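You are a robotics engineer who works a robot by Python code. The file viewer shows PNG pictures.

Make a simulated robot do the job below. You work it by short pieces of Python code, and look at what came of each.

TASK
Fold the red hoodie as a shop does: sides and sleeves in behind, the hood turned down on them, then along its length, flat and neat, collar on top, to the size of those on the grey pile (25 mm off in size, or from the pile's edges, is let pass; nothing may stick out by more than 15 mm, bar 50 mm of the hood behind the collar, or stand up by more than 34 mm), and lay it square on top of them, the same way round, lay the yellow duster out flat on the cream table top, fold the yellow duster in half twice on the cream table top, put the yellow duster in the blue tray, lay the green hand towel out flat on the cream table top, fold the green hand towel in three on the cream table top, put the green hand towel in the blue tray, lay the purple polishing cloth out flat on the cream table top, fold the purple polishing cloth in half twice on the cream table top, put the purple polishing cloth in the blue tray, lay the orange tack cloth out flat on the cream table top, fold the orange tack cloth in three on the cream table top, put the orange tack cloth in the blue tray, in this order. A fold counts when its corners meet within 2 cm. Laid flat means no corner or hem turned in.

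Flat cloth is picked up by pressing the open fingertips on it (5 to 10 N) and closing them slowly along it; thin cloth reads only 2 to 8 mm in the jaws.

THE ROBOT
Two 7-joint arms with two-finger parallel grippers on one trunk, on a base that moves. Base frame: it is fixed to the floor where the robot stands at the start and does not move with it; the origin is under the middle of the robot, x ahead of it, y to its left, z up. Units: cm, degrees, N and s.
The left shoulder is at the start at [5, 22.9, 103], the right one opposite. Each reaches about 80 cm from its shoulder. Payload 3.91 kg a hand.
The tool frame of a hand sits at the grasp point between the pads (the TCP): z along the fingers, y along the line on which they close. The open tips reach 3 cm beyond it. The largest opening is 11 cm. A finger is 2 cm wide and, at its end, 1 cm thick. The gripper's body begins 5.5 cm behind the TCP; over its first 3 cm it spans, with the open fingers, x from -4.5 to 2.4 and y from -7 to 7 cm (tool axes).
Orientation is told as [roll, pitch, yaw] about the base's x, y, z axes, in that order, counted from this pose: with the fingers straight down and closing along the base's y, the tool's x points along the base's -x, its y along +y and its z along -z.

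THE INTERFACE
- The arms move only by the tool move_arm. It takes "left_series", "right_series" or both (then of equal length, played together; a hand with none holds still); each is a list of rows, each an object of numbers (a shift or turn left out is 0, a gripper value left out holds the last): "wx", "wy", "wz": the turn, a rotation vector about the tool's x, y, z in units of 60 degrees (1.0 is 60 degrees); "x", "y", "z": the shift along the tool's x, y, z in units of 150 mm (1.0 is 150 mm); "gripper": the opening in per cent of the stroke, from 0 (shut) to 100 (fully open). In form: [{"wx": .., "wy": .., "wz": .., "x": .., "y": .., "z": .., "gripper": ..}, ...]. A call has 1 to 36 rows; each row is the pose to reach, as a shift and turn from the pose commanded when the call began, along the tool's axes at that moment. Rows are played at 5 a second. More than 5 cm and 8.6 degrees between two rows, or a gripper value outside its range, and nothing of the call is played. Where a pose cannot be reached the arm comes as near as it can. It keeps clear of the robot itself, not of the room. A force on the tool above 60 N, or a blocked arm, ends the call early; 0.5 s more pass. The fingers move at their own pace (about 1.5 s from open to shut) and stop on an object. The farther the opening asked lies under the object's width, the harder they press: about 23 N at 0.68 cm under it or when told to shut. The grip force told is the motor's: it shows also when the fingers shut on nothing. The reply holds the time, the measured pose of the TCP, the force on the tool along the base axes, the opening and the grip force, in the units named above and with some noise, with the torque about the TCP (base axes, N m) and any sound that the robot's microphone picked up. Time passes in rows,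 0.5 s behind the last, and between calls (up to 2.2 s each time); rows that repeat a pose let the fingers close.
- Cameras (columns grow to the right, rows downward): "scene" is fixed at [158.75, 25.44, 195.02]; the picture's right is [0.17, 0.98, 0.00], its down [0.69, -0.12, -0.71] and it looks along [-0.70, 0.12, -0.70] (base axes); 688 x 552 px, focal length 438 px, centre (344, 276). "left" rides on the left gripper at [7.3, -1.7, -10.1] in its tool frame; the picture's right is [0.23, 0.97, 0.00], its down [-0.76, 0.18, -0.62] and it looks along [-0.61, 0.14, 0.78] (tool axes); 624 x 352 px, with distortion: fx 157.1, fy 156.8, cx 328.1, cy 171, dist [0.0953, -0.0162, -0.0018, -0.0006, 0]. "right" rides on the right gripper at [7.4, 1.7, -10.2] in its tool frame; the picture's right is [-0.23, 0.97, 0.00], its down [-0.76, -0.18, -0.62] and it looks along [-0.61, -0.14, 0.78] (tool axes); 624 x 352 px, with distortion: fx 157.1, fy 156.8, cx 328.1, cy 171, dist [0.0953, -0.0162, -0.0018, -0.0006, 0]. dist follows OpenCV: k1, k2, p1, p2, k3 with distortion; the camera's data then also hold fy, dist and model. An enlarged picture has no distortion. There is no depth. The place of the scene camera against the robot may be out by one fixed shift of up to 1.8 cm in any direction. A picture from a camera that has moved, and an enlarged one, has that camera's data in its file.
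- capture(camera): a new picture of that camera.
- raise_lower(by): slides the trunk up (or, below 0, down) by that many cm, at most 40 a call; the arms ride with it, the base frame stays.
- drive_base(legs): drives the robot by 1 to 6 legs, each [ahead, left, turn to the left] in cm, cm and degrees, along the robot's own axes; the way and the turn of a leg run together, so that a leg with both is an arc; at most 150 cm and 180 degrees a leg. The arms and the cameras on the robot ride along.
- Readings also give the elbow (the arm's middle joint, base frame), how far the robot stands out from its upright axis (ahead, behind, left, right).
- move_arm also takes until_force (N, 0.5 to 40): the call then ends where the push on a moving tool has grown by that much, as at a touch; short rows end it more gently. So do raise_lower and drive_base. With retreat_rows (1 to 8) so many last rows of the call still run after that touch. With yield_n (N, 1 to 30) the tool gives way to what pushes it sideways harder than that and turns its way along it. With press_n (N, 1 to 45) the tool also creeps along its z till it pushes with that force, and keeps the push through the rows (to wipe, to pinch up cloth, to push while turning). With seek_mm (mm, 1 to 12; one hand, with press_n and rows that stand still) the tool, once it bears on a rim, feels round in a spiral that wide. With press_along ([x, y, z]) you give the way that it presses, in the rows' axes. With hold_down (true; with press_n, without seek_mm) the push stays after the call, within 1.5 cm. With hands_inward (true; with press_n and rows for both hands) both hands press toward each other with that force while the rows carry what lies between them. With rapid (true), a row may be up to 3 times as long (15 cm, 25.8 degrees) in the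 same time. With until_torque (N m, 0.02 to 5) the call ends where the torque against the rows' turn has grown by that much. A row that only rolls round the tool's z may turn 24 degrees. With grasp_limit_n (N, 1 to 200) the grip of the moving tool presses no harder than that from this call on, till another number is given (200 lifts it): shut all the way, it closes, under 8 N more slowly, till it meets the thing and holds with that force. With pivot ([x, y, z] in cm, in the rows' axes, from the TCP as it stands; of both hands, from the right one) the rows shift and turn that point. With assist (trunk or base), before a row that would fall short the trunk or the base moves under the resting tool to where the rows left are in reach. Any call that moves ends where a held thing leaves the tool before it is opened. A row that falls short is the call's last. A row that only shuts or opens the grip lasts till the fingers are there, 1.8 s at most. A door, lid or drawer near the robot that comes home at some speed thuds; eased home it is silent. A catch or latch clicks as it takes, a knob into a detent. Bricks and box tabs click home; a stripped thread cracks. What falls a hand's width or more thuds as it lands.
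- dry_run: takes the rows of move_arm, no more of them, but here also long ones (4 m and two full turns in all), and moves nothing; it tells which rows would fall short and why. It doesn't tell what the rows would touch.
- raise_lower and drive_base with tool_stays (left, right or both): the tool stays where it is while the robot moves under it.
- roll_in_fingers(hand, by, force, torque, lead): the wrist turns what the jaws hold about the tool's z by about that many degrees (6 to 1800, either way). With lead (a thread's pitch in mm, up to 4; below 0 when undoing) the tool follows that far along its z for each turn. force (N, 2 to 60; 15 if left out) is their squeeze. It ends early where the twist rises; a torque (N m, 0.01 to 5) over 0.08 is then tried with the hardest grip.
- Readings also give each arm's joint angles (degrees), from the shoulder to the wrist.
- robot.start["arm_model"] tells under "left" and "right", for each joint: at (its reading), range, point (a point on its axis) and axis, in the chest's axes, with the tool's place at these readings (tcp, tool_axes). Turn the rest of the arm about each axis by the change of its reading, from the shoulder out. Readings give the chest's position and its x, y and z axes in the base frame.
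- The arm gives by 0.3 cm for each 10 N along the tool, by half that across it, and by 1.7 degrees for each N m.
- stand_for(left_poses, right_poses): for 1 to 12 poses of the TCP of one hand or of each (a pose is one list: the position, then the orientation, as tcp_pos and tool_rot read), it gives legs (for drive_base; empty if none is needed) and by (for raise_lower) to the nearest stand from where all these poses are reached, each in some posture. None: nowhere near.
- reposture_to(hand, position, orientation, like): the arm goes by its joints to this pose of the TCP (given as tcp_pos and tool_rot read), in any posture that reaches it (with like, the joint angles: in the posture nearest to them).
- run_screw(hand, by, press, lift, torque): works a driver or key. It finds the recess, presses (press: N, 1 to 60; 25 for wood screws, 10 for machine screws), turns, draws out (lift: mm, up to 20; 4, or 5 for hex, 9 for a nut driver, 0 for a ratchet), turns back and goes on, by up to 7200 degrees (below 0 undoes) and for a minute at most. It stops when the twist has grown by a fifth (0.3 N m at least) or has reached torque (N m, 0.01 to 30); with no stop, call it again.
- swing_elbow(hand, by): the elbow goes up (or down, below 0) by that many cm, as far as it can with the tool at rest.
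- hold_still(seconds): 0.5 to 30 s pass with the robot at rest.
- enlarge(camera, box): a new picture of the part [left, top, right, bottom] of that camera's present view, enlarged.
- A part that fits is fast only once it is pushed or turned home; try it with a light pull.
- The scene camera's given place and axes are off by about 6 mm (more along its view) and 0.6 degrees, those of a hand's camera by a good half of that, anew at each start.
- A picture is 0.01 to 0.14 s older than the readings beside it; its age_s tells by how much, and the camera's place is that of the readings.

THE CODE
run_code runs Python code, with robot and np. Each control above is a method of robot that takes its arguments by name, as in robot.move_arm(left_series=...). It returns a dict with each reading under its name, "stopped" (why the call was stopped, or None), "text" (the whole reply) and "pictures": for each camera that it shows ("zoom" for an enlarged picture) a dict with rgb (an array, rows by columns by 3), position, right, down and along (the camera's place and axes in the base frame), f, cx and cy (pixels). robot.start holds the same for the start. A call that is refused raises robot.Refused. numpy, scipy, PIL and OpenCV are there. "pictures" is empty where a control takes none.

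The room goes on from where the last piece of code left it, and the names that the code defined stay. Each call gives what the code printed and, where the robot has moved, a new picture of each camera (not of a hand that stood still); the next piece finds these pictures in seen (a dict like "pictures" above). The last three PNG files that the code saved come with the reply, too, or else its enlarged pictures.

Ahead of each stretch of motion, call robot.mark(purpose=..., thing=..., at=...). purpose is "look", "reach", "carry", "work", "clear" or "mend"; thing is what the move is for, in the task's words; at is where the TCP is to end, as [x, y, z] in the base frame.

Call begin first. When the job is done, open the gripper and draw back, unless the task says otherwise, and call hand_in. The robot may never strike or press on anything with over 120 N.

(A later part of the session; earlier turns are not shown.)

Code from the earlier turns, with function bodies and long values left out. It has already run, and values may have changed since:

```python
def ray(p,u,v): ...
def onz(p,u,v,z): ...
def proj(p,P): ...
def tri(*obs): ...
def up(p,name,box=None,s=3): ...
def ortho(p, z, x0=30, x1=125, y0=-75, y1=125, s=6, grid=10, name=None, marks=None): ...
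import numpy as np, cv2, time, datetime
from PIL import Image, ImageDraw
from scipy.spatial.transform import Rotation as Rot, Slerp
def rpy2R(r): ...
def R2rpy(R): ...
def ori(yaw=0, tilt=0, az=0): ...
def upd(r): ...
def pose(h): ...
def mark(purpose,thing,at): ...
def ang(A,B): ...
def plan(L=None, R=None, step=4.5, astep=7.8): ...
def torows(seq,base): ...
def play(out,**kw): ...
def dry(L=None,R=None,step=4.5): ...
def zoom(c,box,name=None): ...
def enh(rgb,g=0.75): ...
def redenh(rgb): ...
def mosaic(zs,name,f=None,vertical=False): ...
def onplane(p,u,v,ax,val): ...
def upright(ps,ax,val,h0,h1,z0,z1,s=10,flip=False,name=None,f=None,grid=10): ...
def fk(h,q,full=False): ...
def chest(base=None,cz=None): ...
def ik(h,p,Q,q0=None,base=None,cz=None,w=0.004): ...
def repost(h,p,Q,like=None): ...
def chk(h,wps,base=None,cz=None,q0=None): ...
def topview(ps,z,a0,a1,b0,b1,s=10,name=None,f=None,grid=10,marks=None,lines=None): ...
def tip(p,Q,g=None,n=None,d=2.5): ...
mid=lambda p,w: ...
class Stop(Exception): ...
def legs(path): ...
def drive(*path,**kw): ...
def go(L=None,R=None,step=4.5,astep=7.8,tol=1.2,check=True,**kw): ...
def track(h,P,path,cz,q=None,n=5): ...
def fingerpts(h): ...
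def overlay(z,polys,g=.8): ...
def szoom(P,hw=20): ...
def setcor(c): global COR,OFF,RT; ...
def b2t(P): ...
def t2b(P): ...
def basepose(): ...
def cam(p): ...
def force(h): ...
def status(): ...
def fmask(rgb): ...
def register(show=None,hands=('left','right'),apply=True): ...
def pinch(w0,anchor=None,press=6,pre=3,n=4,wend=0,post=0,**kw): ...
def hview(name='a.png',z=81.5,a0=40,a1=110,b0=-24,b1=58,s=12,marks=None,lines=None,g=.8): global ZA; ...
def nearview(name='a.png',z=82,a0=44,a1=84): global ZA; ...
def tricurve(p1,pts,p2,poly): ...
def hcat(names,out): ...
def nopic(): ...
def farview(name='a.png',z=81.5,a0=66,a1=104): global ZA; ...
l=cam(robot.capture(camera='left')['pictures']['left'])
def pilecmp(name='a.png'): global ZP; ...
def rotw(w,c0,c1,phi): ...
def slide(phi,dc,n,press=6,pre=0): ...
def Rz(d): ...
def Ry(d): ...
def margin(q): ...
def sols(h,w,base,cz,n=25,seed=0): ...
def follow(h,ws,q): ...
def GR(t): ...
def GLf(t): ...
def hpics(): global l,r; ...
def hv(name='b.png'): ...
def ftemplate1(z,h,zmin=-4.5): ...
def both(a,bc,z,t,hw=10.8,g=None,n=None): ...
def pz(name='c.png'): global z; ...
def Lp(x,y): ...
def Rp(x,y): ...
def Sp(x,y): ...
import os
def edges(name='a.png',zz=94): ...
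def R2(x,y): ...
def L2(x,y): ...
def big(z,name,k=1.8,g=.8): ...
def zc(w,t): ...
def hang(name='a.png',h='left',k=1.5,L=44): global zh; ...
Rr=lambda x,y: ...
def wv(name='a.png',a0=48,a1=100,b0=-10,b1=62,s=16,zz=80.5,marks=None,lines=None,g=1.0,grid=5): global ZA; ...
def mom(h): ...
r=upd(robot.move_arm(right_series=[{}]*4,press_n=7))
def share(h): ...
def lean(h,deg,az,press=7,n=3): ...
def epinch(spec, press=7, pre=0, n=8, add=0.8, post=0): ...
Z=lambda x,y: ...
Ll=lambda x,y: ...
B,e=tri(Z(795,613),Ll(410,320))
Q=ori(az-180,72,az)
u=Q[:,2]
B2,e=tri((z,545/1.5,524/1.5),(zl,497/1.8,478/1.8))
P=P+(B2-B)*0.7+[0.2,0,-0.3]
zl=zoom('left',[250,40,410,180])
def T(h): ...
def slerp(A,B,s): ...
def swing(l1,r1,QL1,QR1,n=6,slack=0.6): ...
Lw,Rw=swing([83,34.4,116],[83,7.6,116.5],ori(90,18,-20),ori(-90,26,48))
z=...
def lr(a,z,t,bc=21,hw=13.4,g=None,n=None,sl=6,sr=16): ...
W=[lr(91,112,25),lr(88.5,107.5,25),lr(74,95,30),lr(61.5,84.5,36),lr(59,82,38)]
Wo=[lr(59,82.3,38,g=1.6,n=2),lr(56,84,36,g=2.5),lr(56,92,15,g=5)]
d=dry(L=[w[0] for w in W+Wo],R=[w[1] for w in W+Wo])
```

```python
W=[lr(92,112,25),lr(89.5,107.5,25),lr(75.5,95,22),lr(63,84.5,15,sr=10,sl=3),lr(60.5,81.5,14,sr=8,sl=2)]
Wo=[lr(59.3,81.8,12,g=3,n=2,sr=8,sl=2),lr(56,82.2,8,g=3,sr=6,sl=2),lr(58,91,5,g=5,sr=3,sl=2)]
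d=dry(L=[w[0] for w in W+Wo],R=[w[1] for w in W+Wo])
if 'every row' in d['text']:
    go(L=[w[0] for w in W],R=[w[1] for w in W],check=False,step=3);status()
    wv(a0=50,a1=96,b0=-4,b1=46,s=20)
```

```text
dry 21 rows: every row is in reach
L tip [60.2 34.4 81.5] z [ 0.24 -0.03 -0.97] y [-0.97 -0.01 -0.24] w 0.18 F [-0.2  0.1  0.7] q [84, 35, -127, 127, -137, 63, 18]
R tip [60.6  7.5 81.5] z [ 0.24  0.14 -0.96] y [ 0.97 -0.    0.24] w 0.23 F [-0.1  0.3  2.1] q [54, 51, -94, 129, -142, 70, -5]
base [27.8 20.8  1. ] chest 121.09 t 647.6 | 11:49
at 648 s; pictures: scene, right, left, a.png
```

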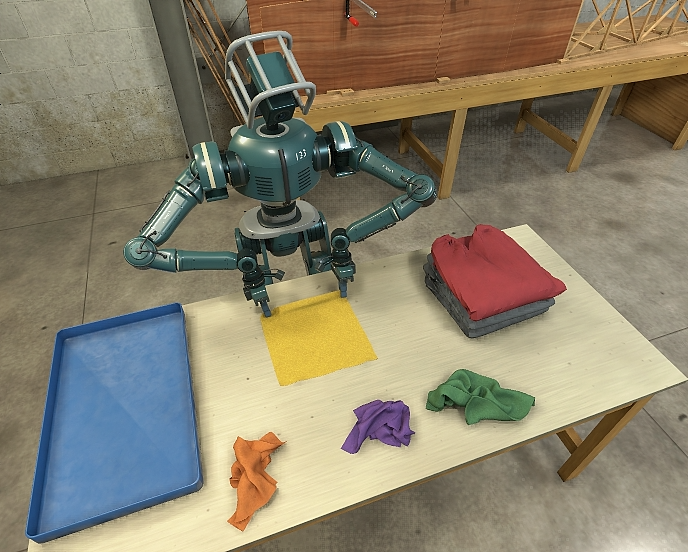

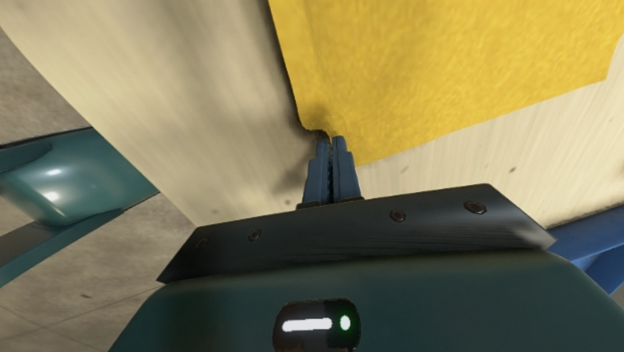

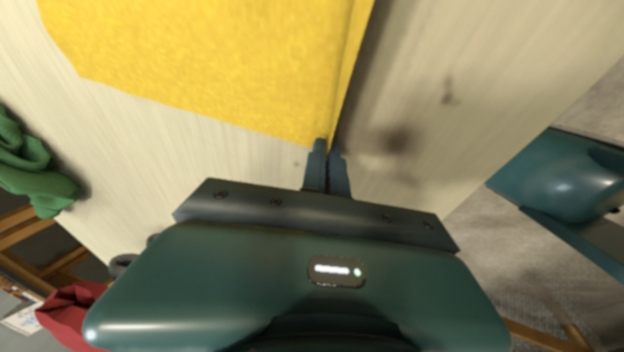

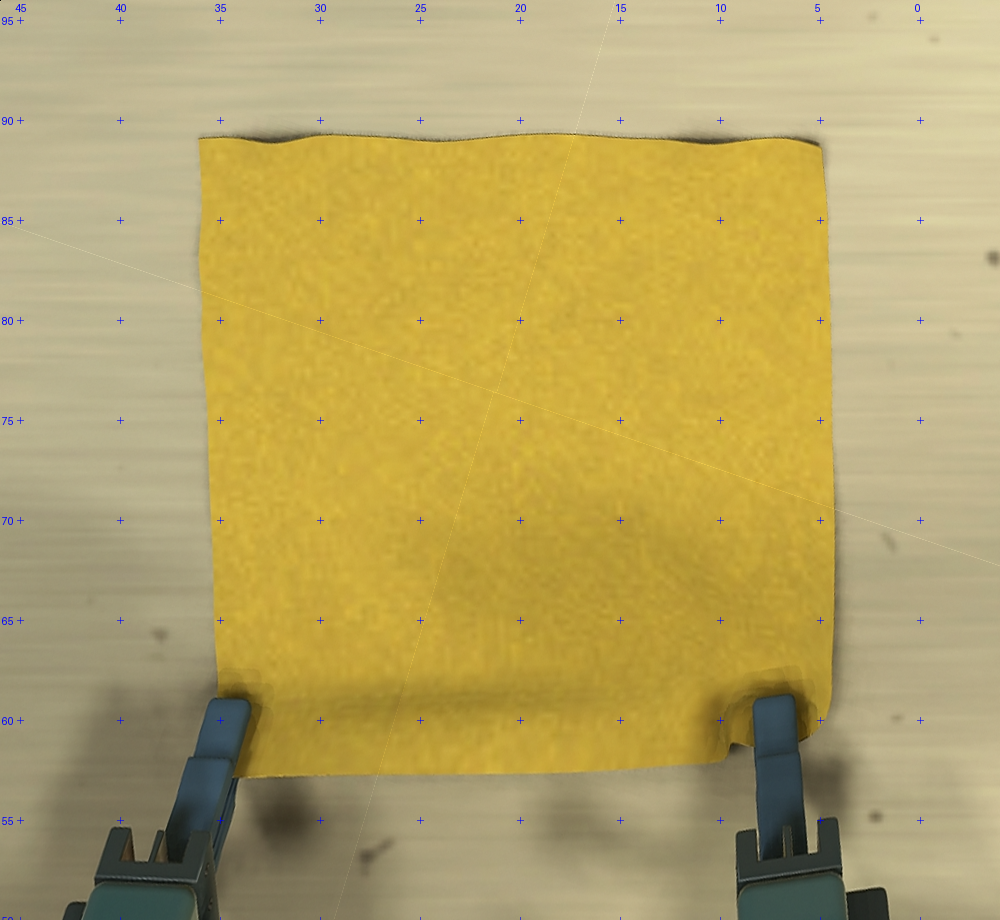

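```python
mark('clear','yellow duster',[58,34,93.5])
go(L=[w[0] for w in Wo],R=[w[1] for w in Wo],check=False,step=3);status()
wv(a0=50,a1=96,b0=-4,b1=46,s=20)
hpics()
def tv2(name,zz,a0,a1,bl,br,s=20,ps=None,grid=2):
    ps=ps or (l,r)
    topview([ps[0]],zz,a0,a1,bl[0],bl[1],s=s,name='t1.png',grid=grid);topview([ps[1]],zz,a0,a1,br[0],br[1],s=s,name='t2.png',grid=grid)
    Image.fromarray(np.hstack([np.array(Image.open('t1.png')),np.array(Image.open('t2.png'))])).save(name)
    for f in('t1.png','t2.png'): os.remove(f)
tv2('b.png',80.25,52,94,(22,42),(-2,18),s=22)
```

```text
L tip [58.  34.1 91.1] z [ 0.08 -0.04 -1.  ] y [-1.    0.   -0.08] w 4.98 F [-0.4  0.3  0.8] q [99, 40, -120, 135, -108, 67, 7]
R tip [58.1  7.6 91.1] z [ 0.09  0.05 -0.99] y [1.   0.01 0.09] w 5.02 F [ 0.5 -0.6 -0.1] q [64, 49, -85, 138, -117, 89, -2]
base [27.8 20.8  1. ] chest 121.05 t 649.8 | 11:49
at 650 s; pictures: scene, right, left, a.png, b.png
```

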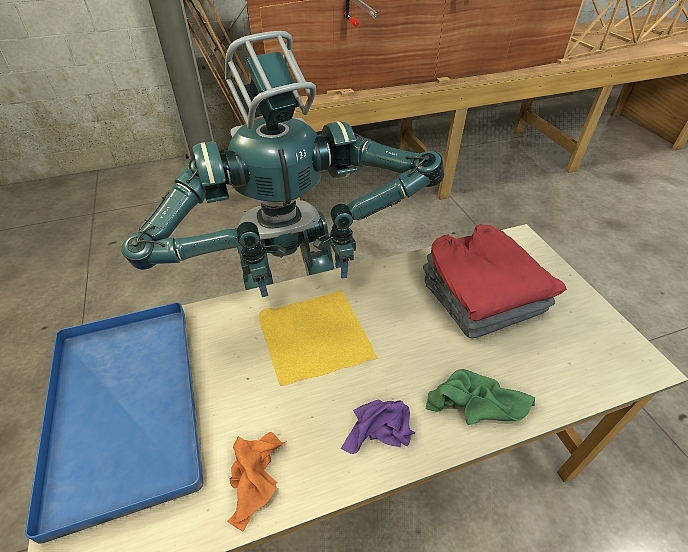

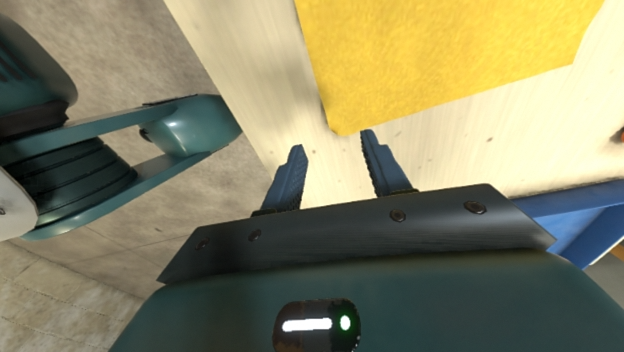

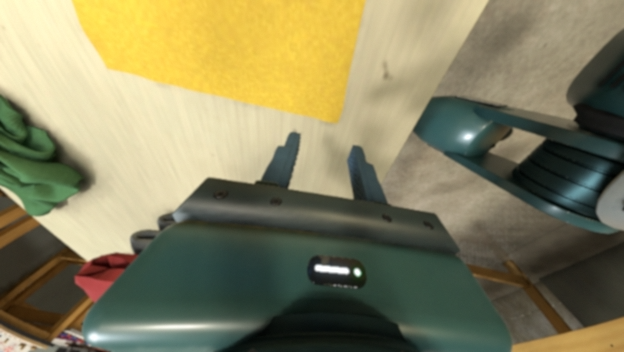

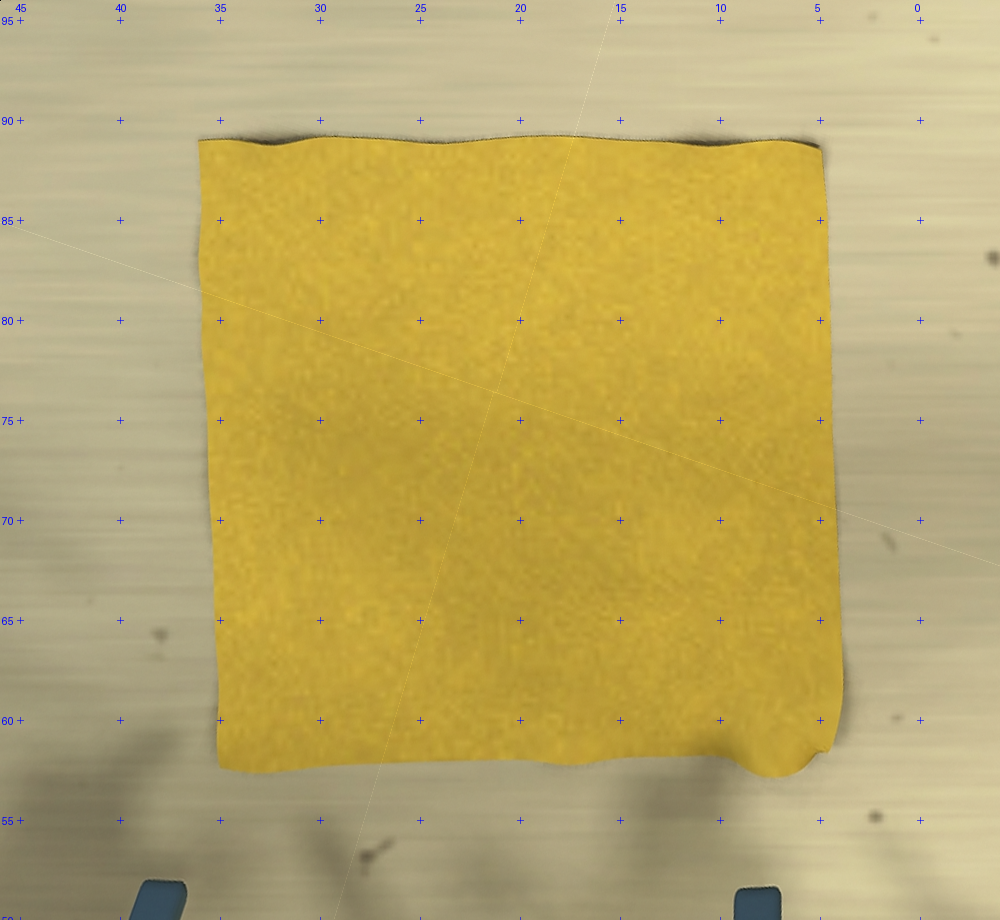

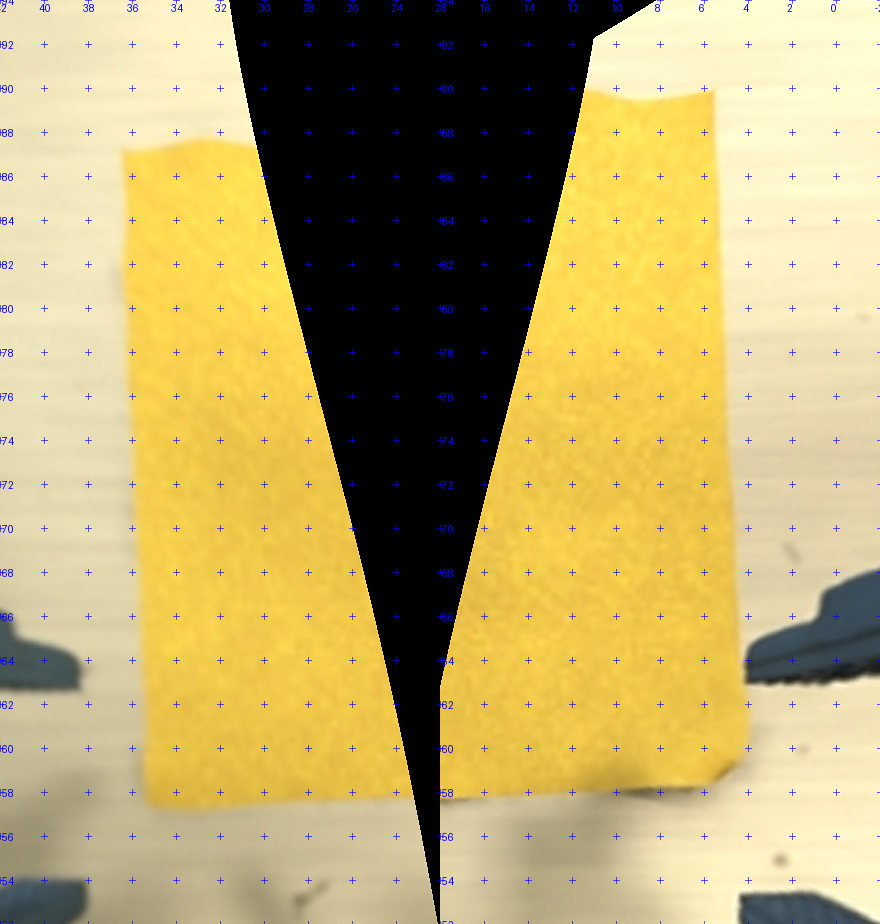

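```python
z=szoom([59,6,80.5],9);zr=zoom('right',[305,85,375,145])
Image.fromarray(enh(z['rgb'],1.1)).resize((1032,828),Image.BICUBIC).save('a.png');big(zr,'b.png',1.7,1.6);print(zr['position'])
```

```text
[ 58.32631425  14.298974   104.2       ]
at 650 s; pictures: a.png, b.png
```

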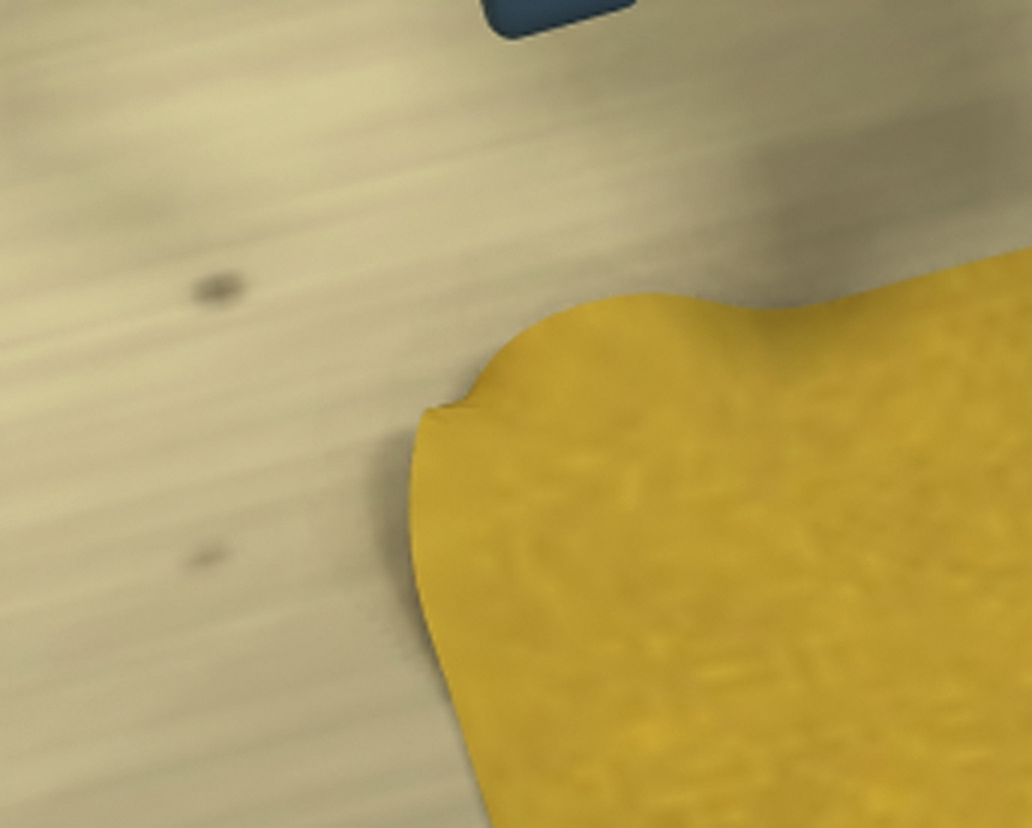

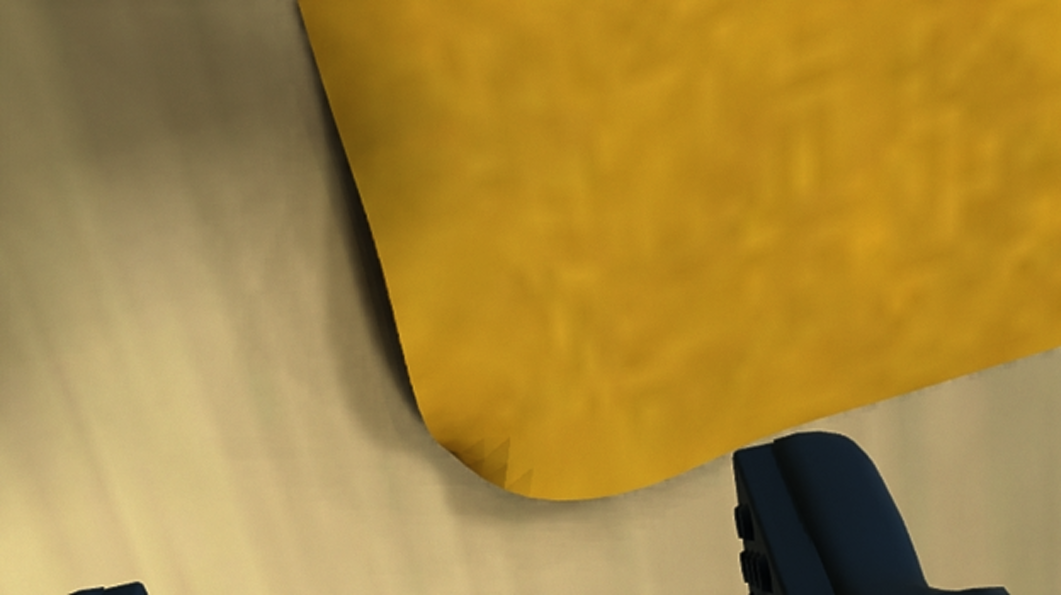

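```python
mark('mend','yellow duster: roll out the tucked corner',[73,37,83.2])
Q=ori(91.5)
go(L=[tip((71,33.3,87),Q,11),tip((73,33.3,80.85),Q,11,3)])
p=pose('left')[0]
play({'left':[(p,Q,None)]*2+[(p+[0.1*s,1.0*s,0],Q,None) for s in range(1,5)]},press_n=6);status();print(share('left'))
wv(a0=50,a1=96,b0=-4,b1=46,s=20);zr=zoom('right',[285,55,385,135]);big(zr,'b.png',1.5,1.5)
```

```text
L tip [73.6 37.4 80.7] z [ 0.   -0.01 -1.  ] y [-1.   -0.02  0.  ] w 10.96 F [-0.3 -1.8  5.9] q [84, 31, -118, 90, -96, 59, -28]
R tip [58.   7.6 91.1] z [ 0.09  0.05 -0.99] y [1.   0.01 0.09] w 5.02 F [-0.3  0.2 -0.2] q [64, 49, -85, 137, -118, 89, -2]
base [27.8 20.8  1. ] chest 121.69 t 653.7 | 11:50
(array([-1.14,  0.07, -0.  ]), 5.9)
at 654 s; pictures: scene, left, a.png, b.png
```

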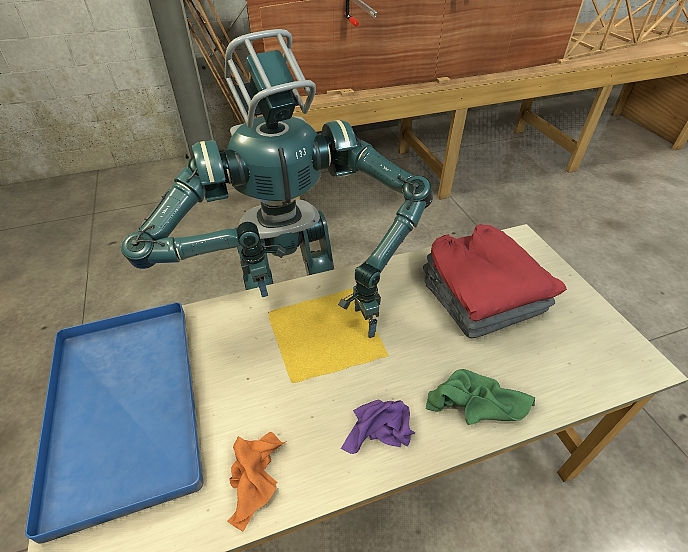

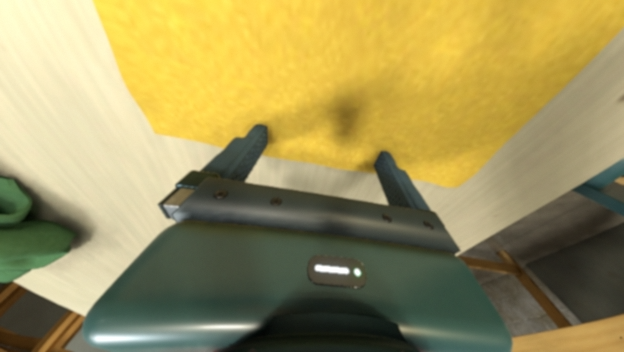

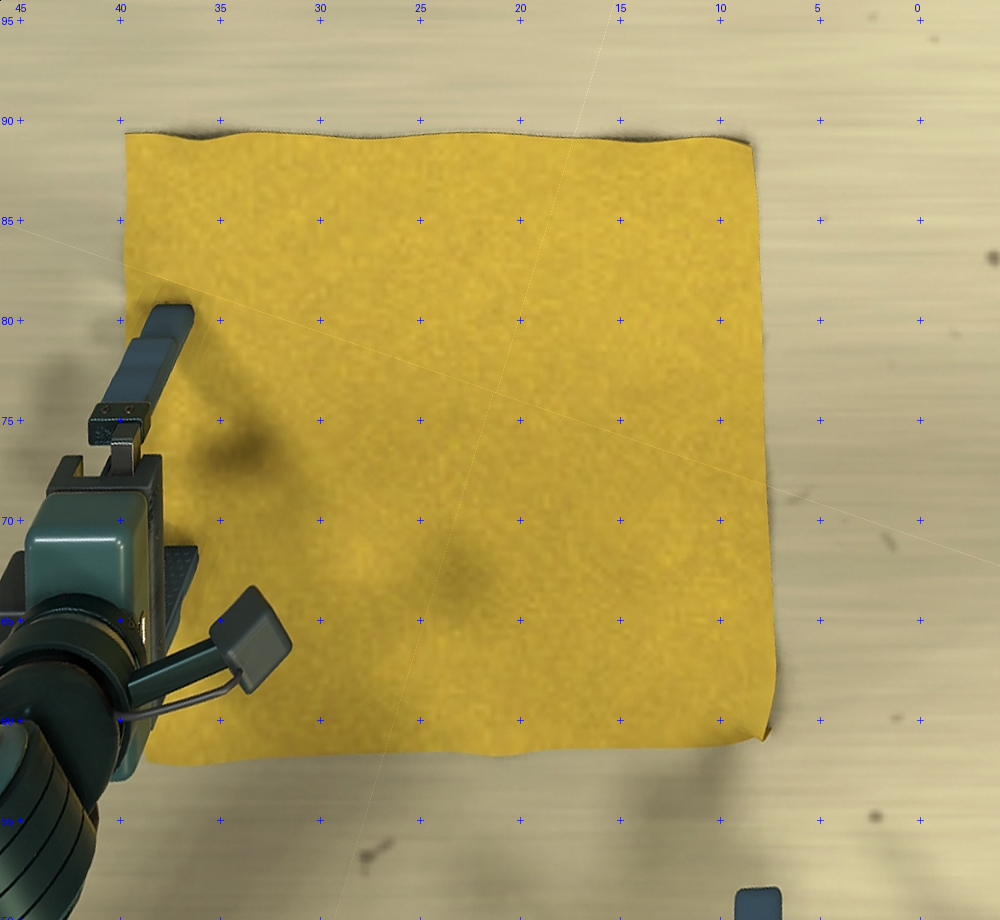

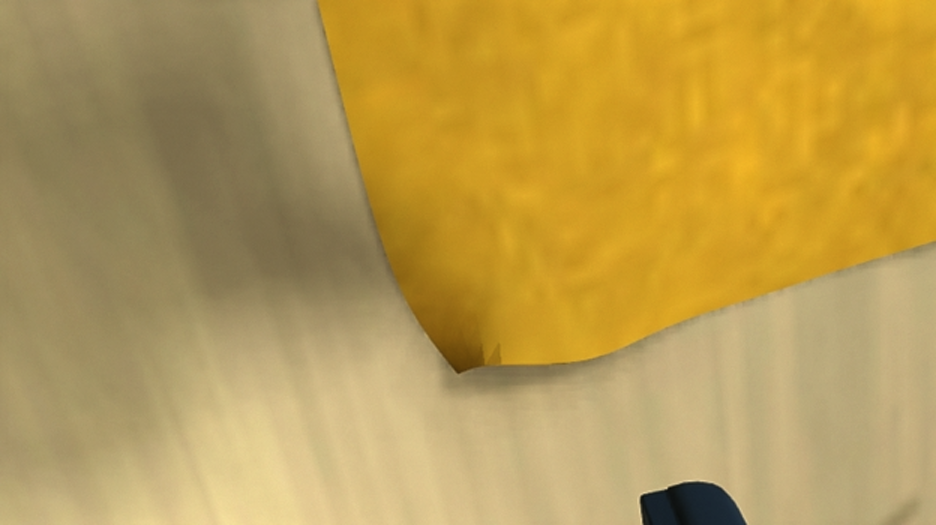

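```python
z=szoom([59.5,8,80.5],7);zr=zoom('right',[312,90,362,130])
Image.fromarray(enh(z['rgb'],1.1)).resize((1032,828),Image.BICUBIC).save('a.png');big(zr,'b.png',1.7,1.5)
```

```text
at 654 s; pictures: a.png, b.png
```

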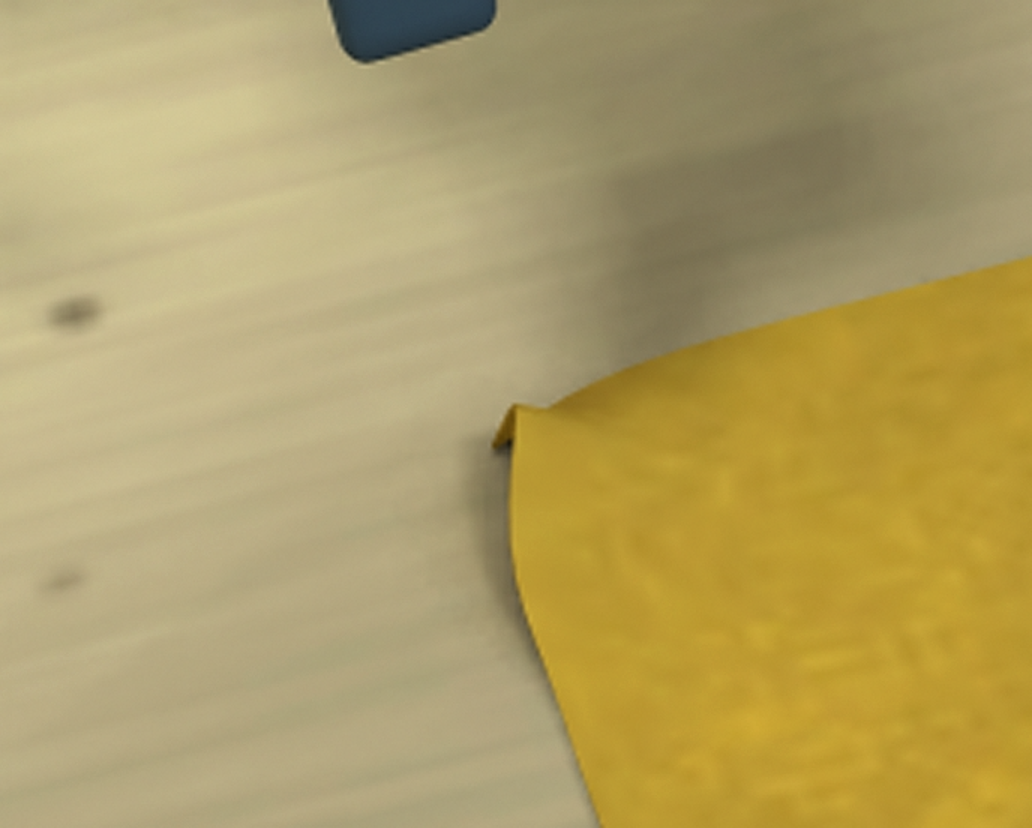

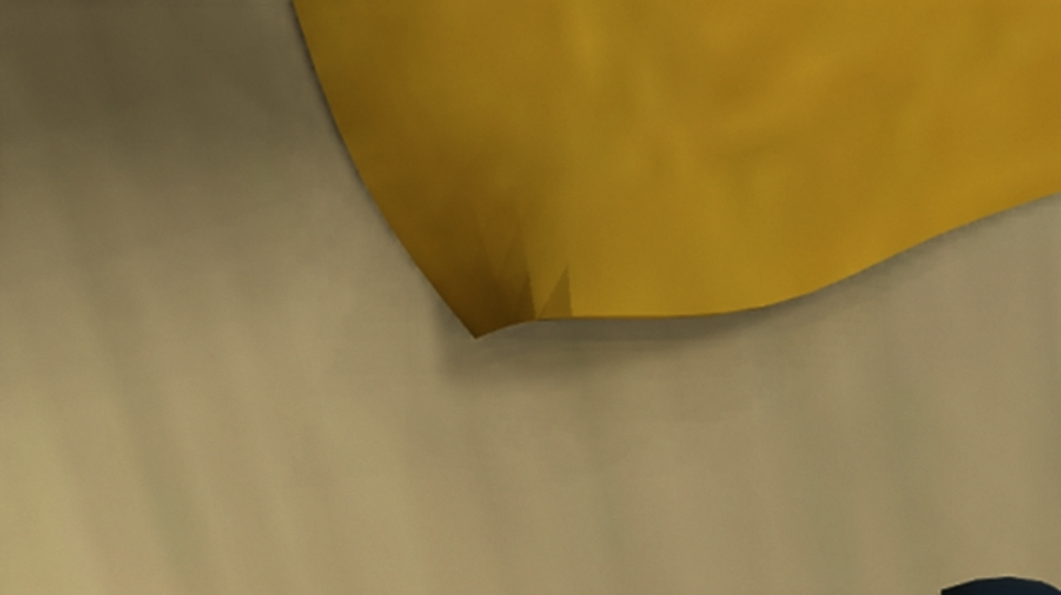

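```python
mark('work','yellow duster: smooth the corner',[59.3,8.6,83.2])
Q=ori(-88.5);QL=ori(91.5)
Lw=[tip((73.6,37.4,85),QL,11),tip((69,37.2,88),QL,4),tip((64,37,88),QL,4),tip((61,37,88),QL,4),tip((59.5,37,88),QL,4)]
Rw=[tip((61,8.5,86),Q,0,3),tip((61.2,8.5,80.85),Q,0,3),tip((59.2,8.2,80.75),Q,0,3),tip((59,8.2,82),Q,0,1),tip((59.5,9,88),Q,4)]
go(L=Lw,R=Rw);status()
wv(a0=50,a1=96,b0=0,b1=46,s=20);z=szoom([59.5,8,80.5],7);Image.fromarray(enh(z['rgb'],1.1)).save('c.png')
hpics();tv2('b.png',80.25,52,72,(28,46),(0,18),s=32)
```

```text
L tip [59.4 37.  87.6] z [-0. -0. -1.] y [-1.   -0.03  0.  ] w 4.02 F [ 0.3 -0.6  0.2] q [94, 42, -121, 127, -106, 66, -2]
R tip [59.7  8.9 88. ] z [ 0. -0. -1.] y [ 1.    0.02 -0.  ] w 4.0 F [-0.6  0.4 -0.9] q [63, 42, -87, 127, -115, 90, -6]
base [27.8 20.8  1. ] chest 121.28 t 657.2 | 11:51
at 657 s; pictures: scene, right, left, a.png, c.png, b.png
```

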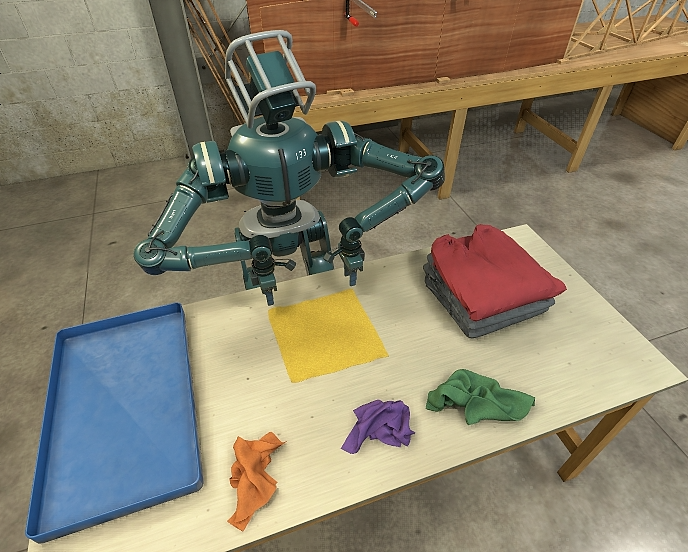

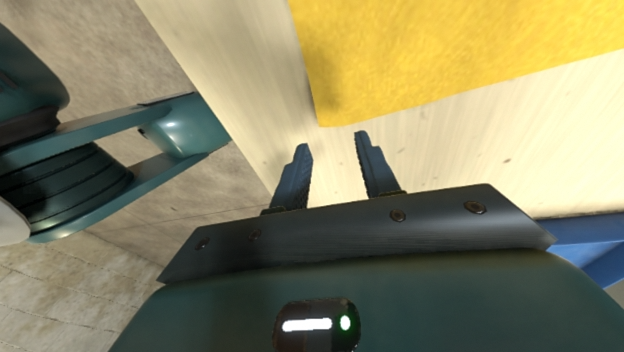

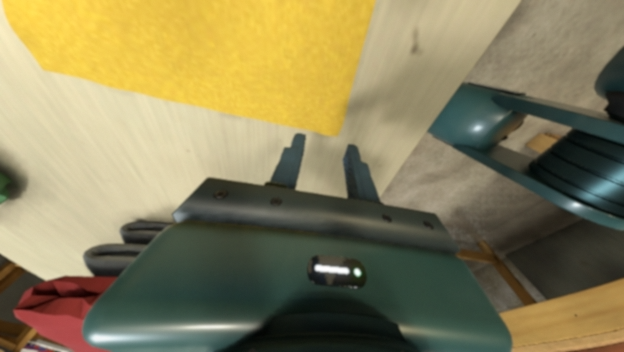

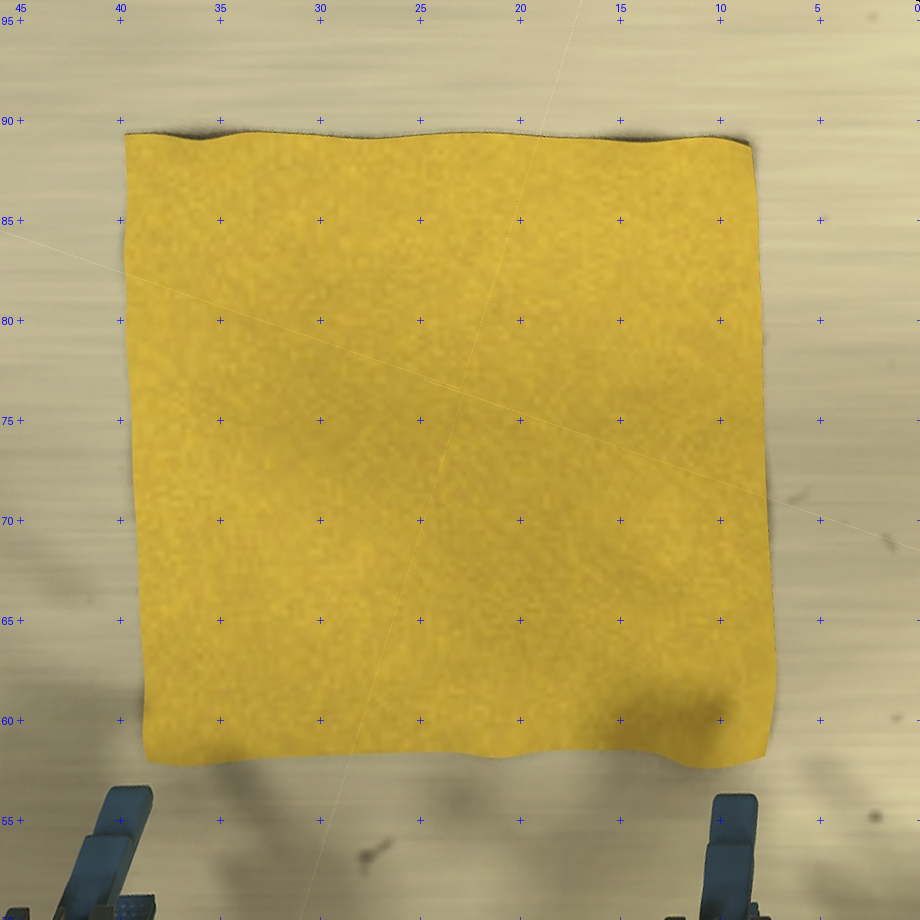

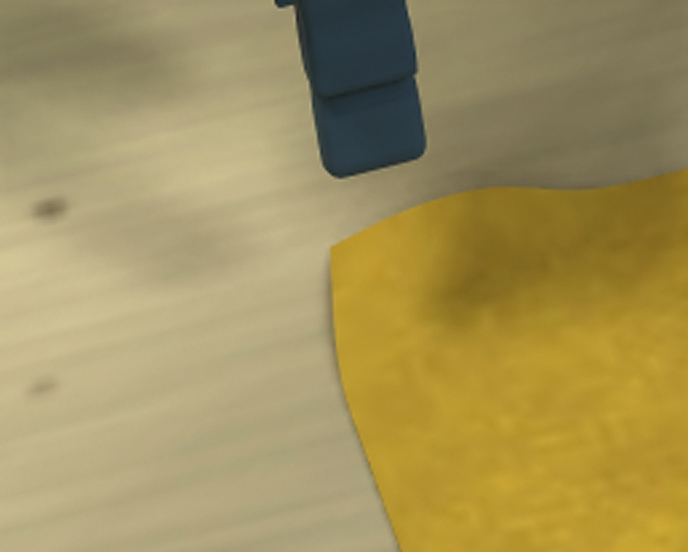

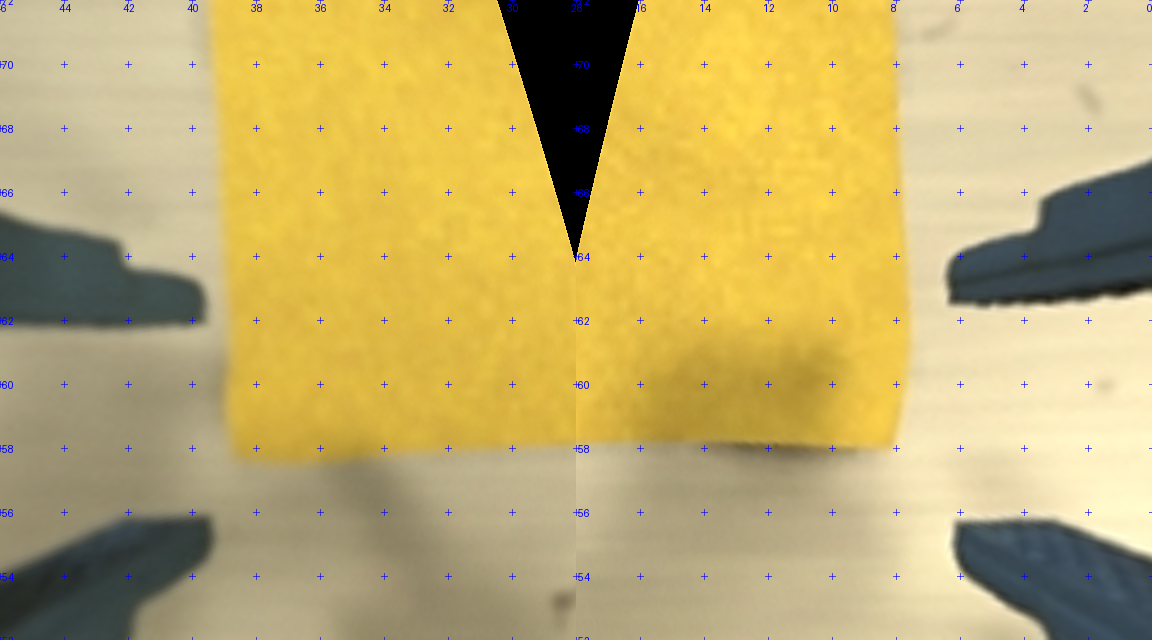

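```python
import inspect
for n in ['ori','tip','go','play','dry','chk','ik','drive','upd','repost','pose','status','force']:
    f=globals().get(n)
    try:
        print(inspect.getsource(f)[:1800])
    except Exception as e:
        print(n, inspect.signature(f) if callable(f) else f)
status()
wv('a.png',46,128,-62,80,s=7,zz=80.5,grid=10)
hpics()
tv2('b.png',80.3,50,70,(28,48),(-2,18),s=24)
```

```text
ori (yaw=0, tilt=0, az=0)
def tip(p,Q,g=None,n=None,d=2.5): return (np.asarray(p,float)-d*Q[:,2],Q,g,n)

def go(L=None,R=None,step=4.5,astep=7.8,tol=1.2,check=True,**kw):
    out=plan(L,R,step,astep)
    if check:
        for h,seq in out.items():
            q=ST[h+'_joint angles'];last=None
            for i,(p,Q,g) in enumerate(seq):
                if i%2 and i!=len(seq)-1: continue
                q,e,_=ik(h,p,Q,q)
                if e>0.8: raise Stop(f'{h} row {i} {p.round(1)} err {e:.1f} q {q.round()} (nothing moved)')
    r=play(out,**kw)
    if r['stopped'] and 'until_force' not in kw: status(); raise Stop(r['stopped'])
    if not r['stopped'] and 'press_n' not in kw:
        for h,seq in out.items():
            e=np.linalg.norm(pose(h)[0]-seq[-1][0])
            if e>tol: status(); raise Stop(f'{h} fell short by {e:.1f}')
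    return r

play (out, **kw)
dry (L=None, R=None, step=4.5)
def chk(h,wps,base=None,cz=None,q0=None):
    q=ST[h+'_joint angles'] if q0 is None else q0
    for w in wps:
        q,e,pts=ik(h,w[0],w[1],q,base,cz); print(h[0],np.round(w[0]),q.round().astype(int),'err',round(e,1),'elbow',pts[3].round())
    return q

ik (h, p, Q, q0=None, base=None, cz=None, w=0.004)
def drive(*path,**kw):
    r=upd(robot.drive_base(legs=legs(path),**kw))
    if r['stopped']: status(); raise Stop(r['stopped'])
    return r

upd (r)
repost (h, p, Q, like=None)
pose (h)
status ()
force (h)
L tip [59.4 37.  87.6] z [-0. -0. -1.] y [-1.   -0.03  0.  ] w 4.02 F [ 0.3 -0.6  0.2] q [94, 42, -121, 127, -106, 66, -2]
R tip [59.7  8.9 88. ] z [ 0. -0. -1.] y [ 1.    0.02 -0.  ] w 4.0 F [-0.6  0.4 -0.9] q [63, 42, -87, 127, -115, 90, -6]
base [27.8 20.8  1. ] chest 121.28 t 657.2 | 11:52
at 657 s; pictures: a.png, b.png
```

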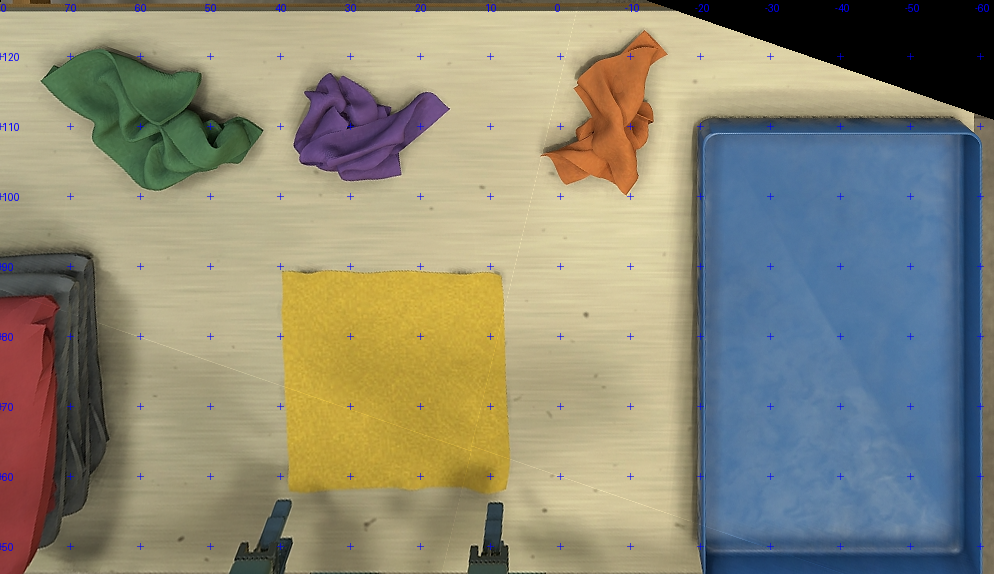

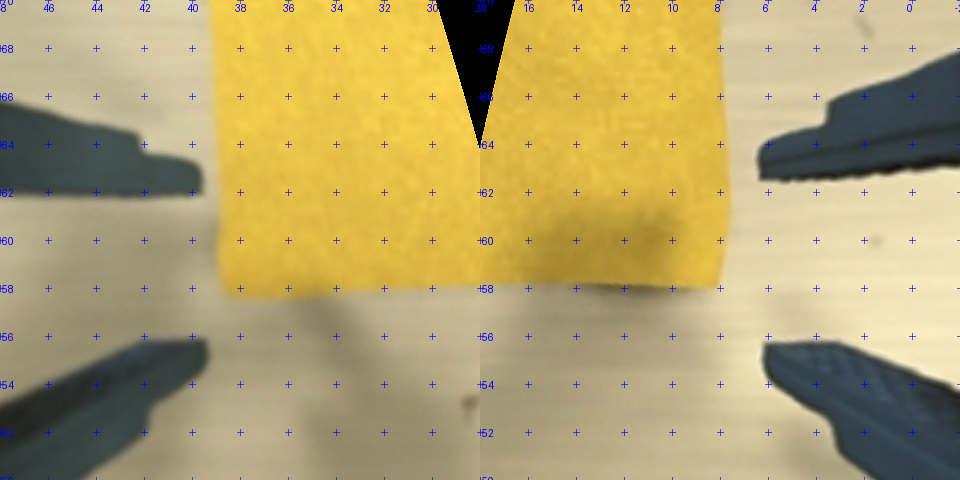

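```python
mark('reach','yellow duster',[58.3,37,83.3])
QL=ori(91.5,1.7,0);QR=ori(-88.5,1.7,0)
print(QL[:,2],QR[:,2])
go(L=[tip((58.3,37.0,83),QL,4),tip((58.3,37.0,80.8),QL,4)],R=[tip((58.65,9.7,83),QR,4),tip((58.65,9.7,80.8),QR,4)],step=3)
rr=upd(robot.move_arm(left_series=[{}]*4,right_series=[{}]*4,press_n=7))
status();print(share('left'),share('right'))
hpics();tv2('b.png',80.3,52,66,(30,44),(2,16),s=34)
```

```text
[ 0.02966624  0.         -0.99955986] [ 0.02966624  0.         -0.99955986]
L tip [58.5 36.9 80.5] z [ 0.02 -0.   -1.  ] y [-1.   -0.03 -0.02] w 4.02 F [0.4 2.8 8.8] q [83, 39, -125, 122, -120, 61, 4]
R tip [58.4  9.8 80.6] z [ 0.03  0.   -1.  ] y [1.   0.03 0.03] w 4.0 F [-1.3 -1.5  8.4] q [55, 40, -93, 121, -128, 82, -6]
base [27.8 20.8  1. ] chest 121.36 t 659.2 | 11:53
(array([-2.09, -0.46, -0.05]), 8.8) (array([-0.97,  0.25, -0.03]), 8.4)
at 659 s; pictures: scene, right, left, b.png
```

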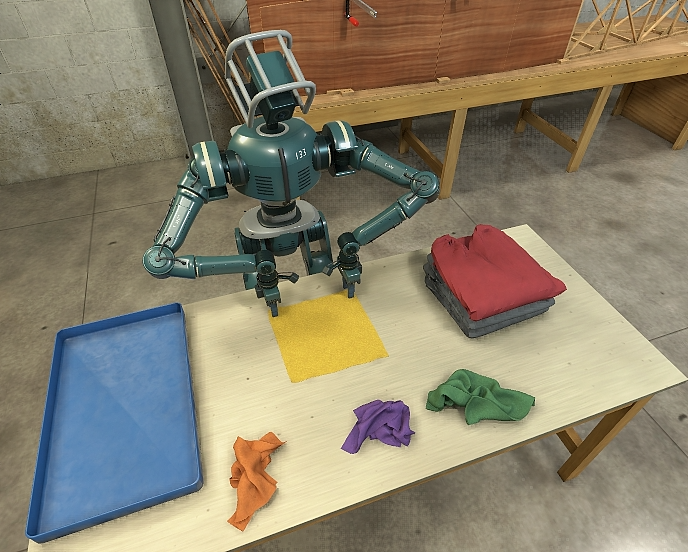

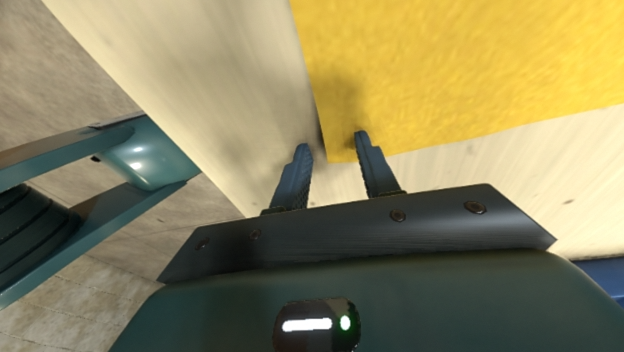

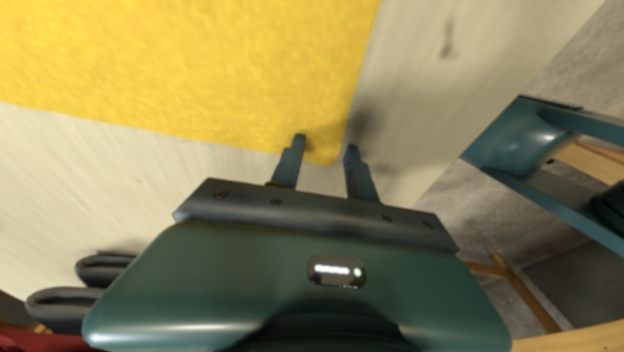

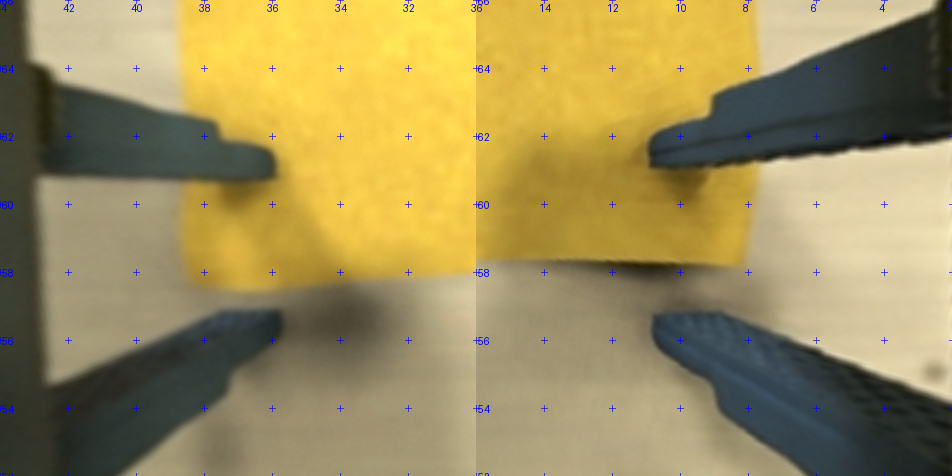

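```python
mark('work','yellow duster',[60.3,37,83])
rr=epinch({'left':(4,(1,0.026,0)),'right':(4,(1,0.026,0))},press=7,pre=0,n=7,add=0.8)
status()
hpics()
zl=zoom('left',[250,90,410,180]);zr=zoom('right',[250,90,410,180])
Image.fromarray(np.vstack([zl['rgb'],zr['rgb']])).save('b.png')
```

```text
L tip [60.3 36.8 80.5] z [ 0.04 -0.   -1.  ] y [-1.   -0.02 -0.04] w 0.58 F [-1.9 -1.9  6. ] q [84, 38, -124, 120, -118, 60, 1]
R tip [60.2  9.7 80.6] z [ 0.04  0.   -1.  ] y [1.   0.03 0.04] w 0.67 F [-1.9  0.5  7.6] q [56, 39, -93, 119, -127, 82, -8]
base [27.8 20.8  1. ] chest 121.35 t 661.0 | 11:54
at 661 s; pictures: scene, right, left, b.png
```

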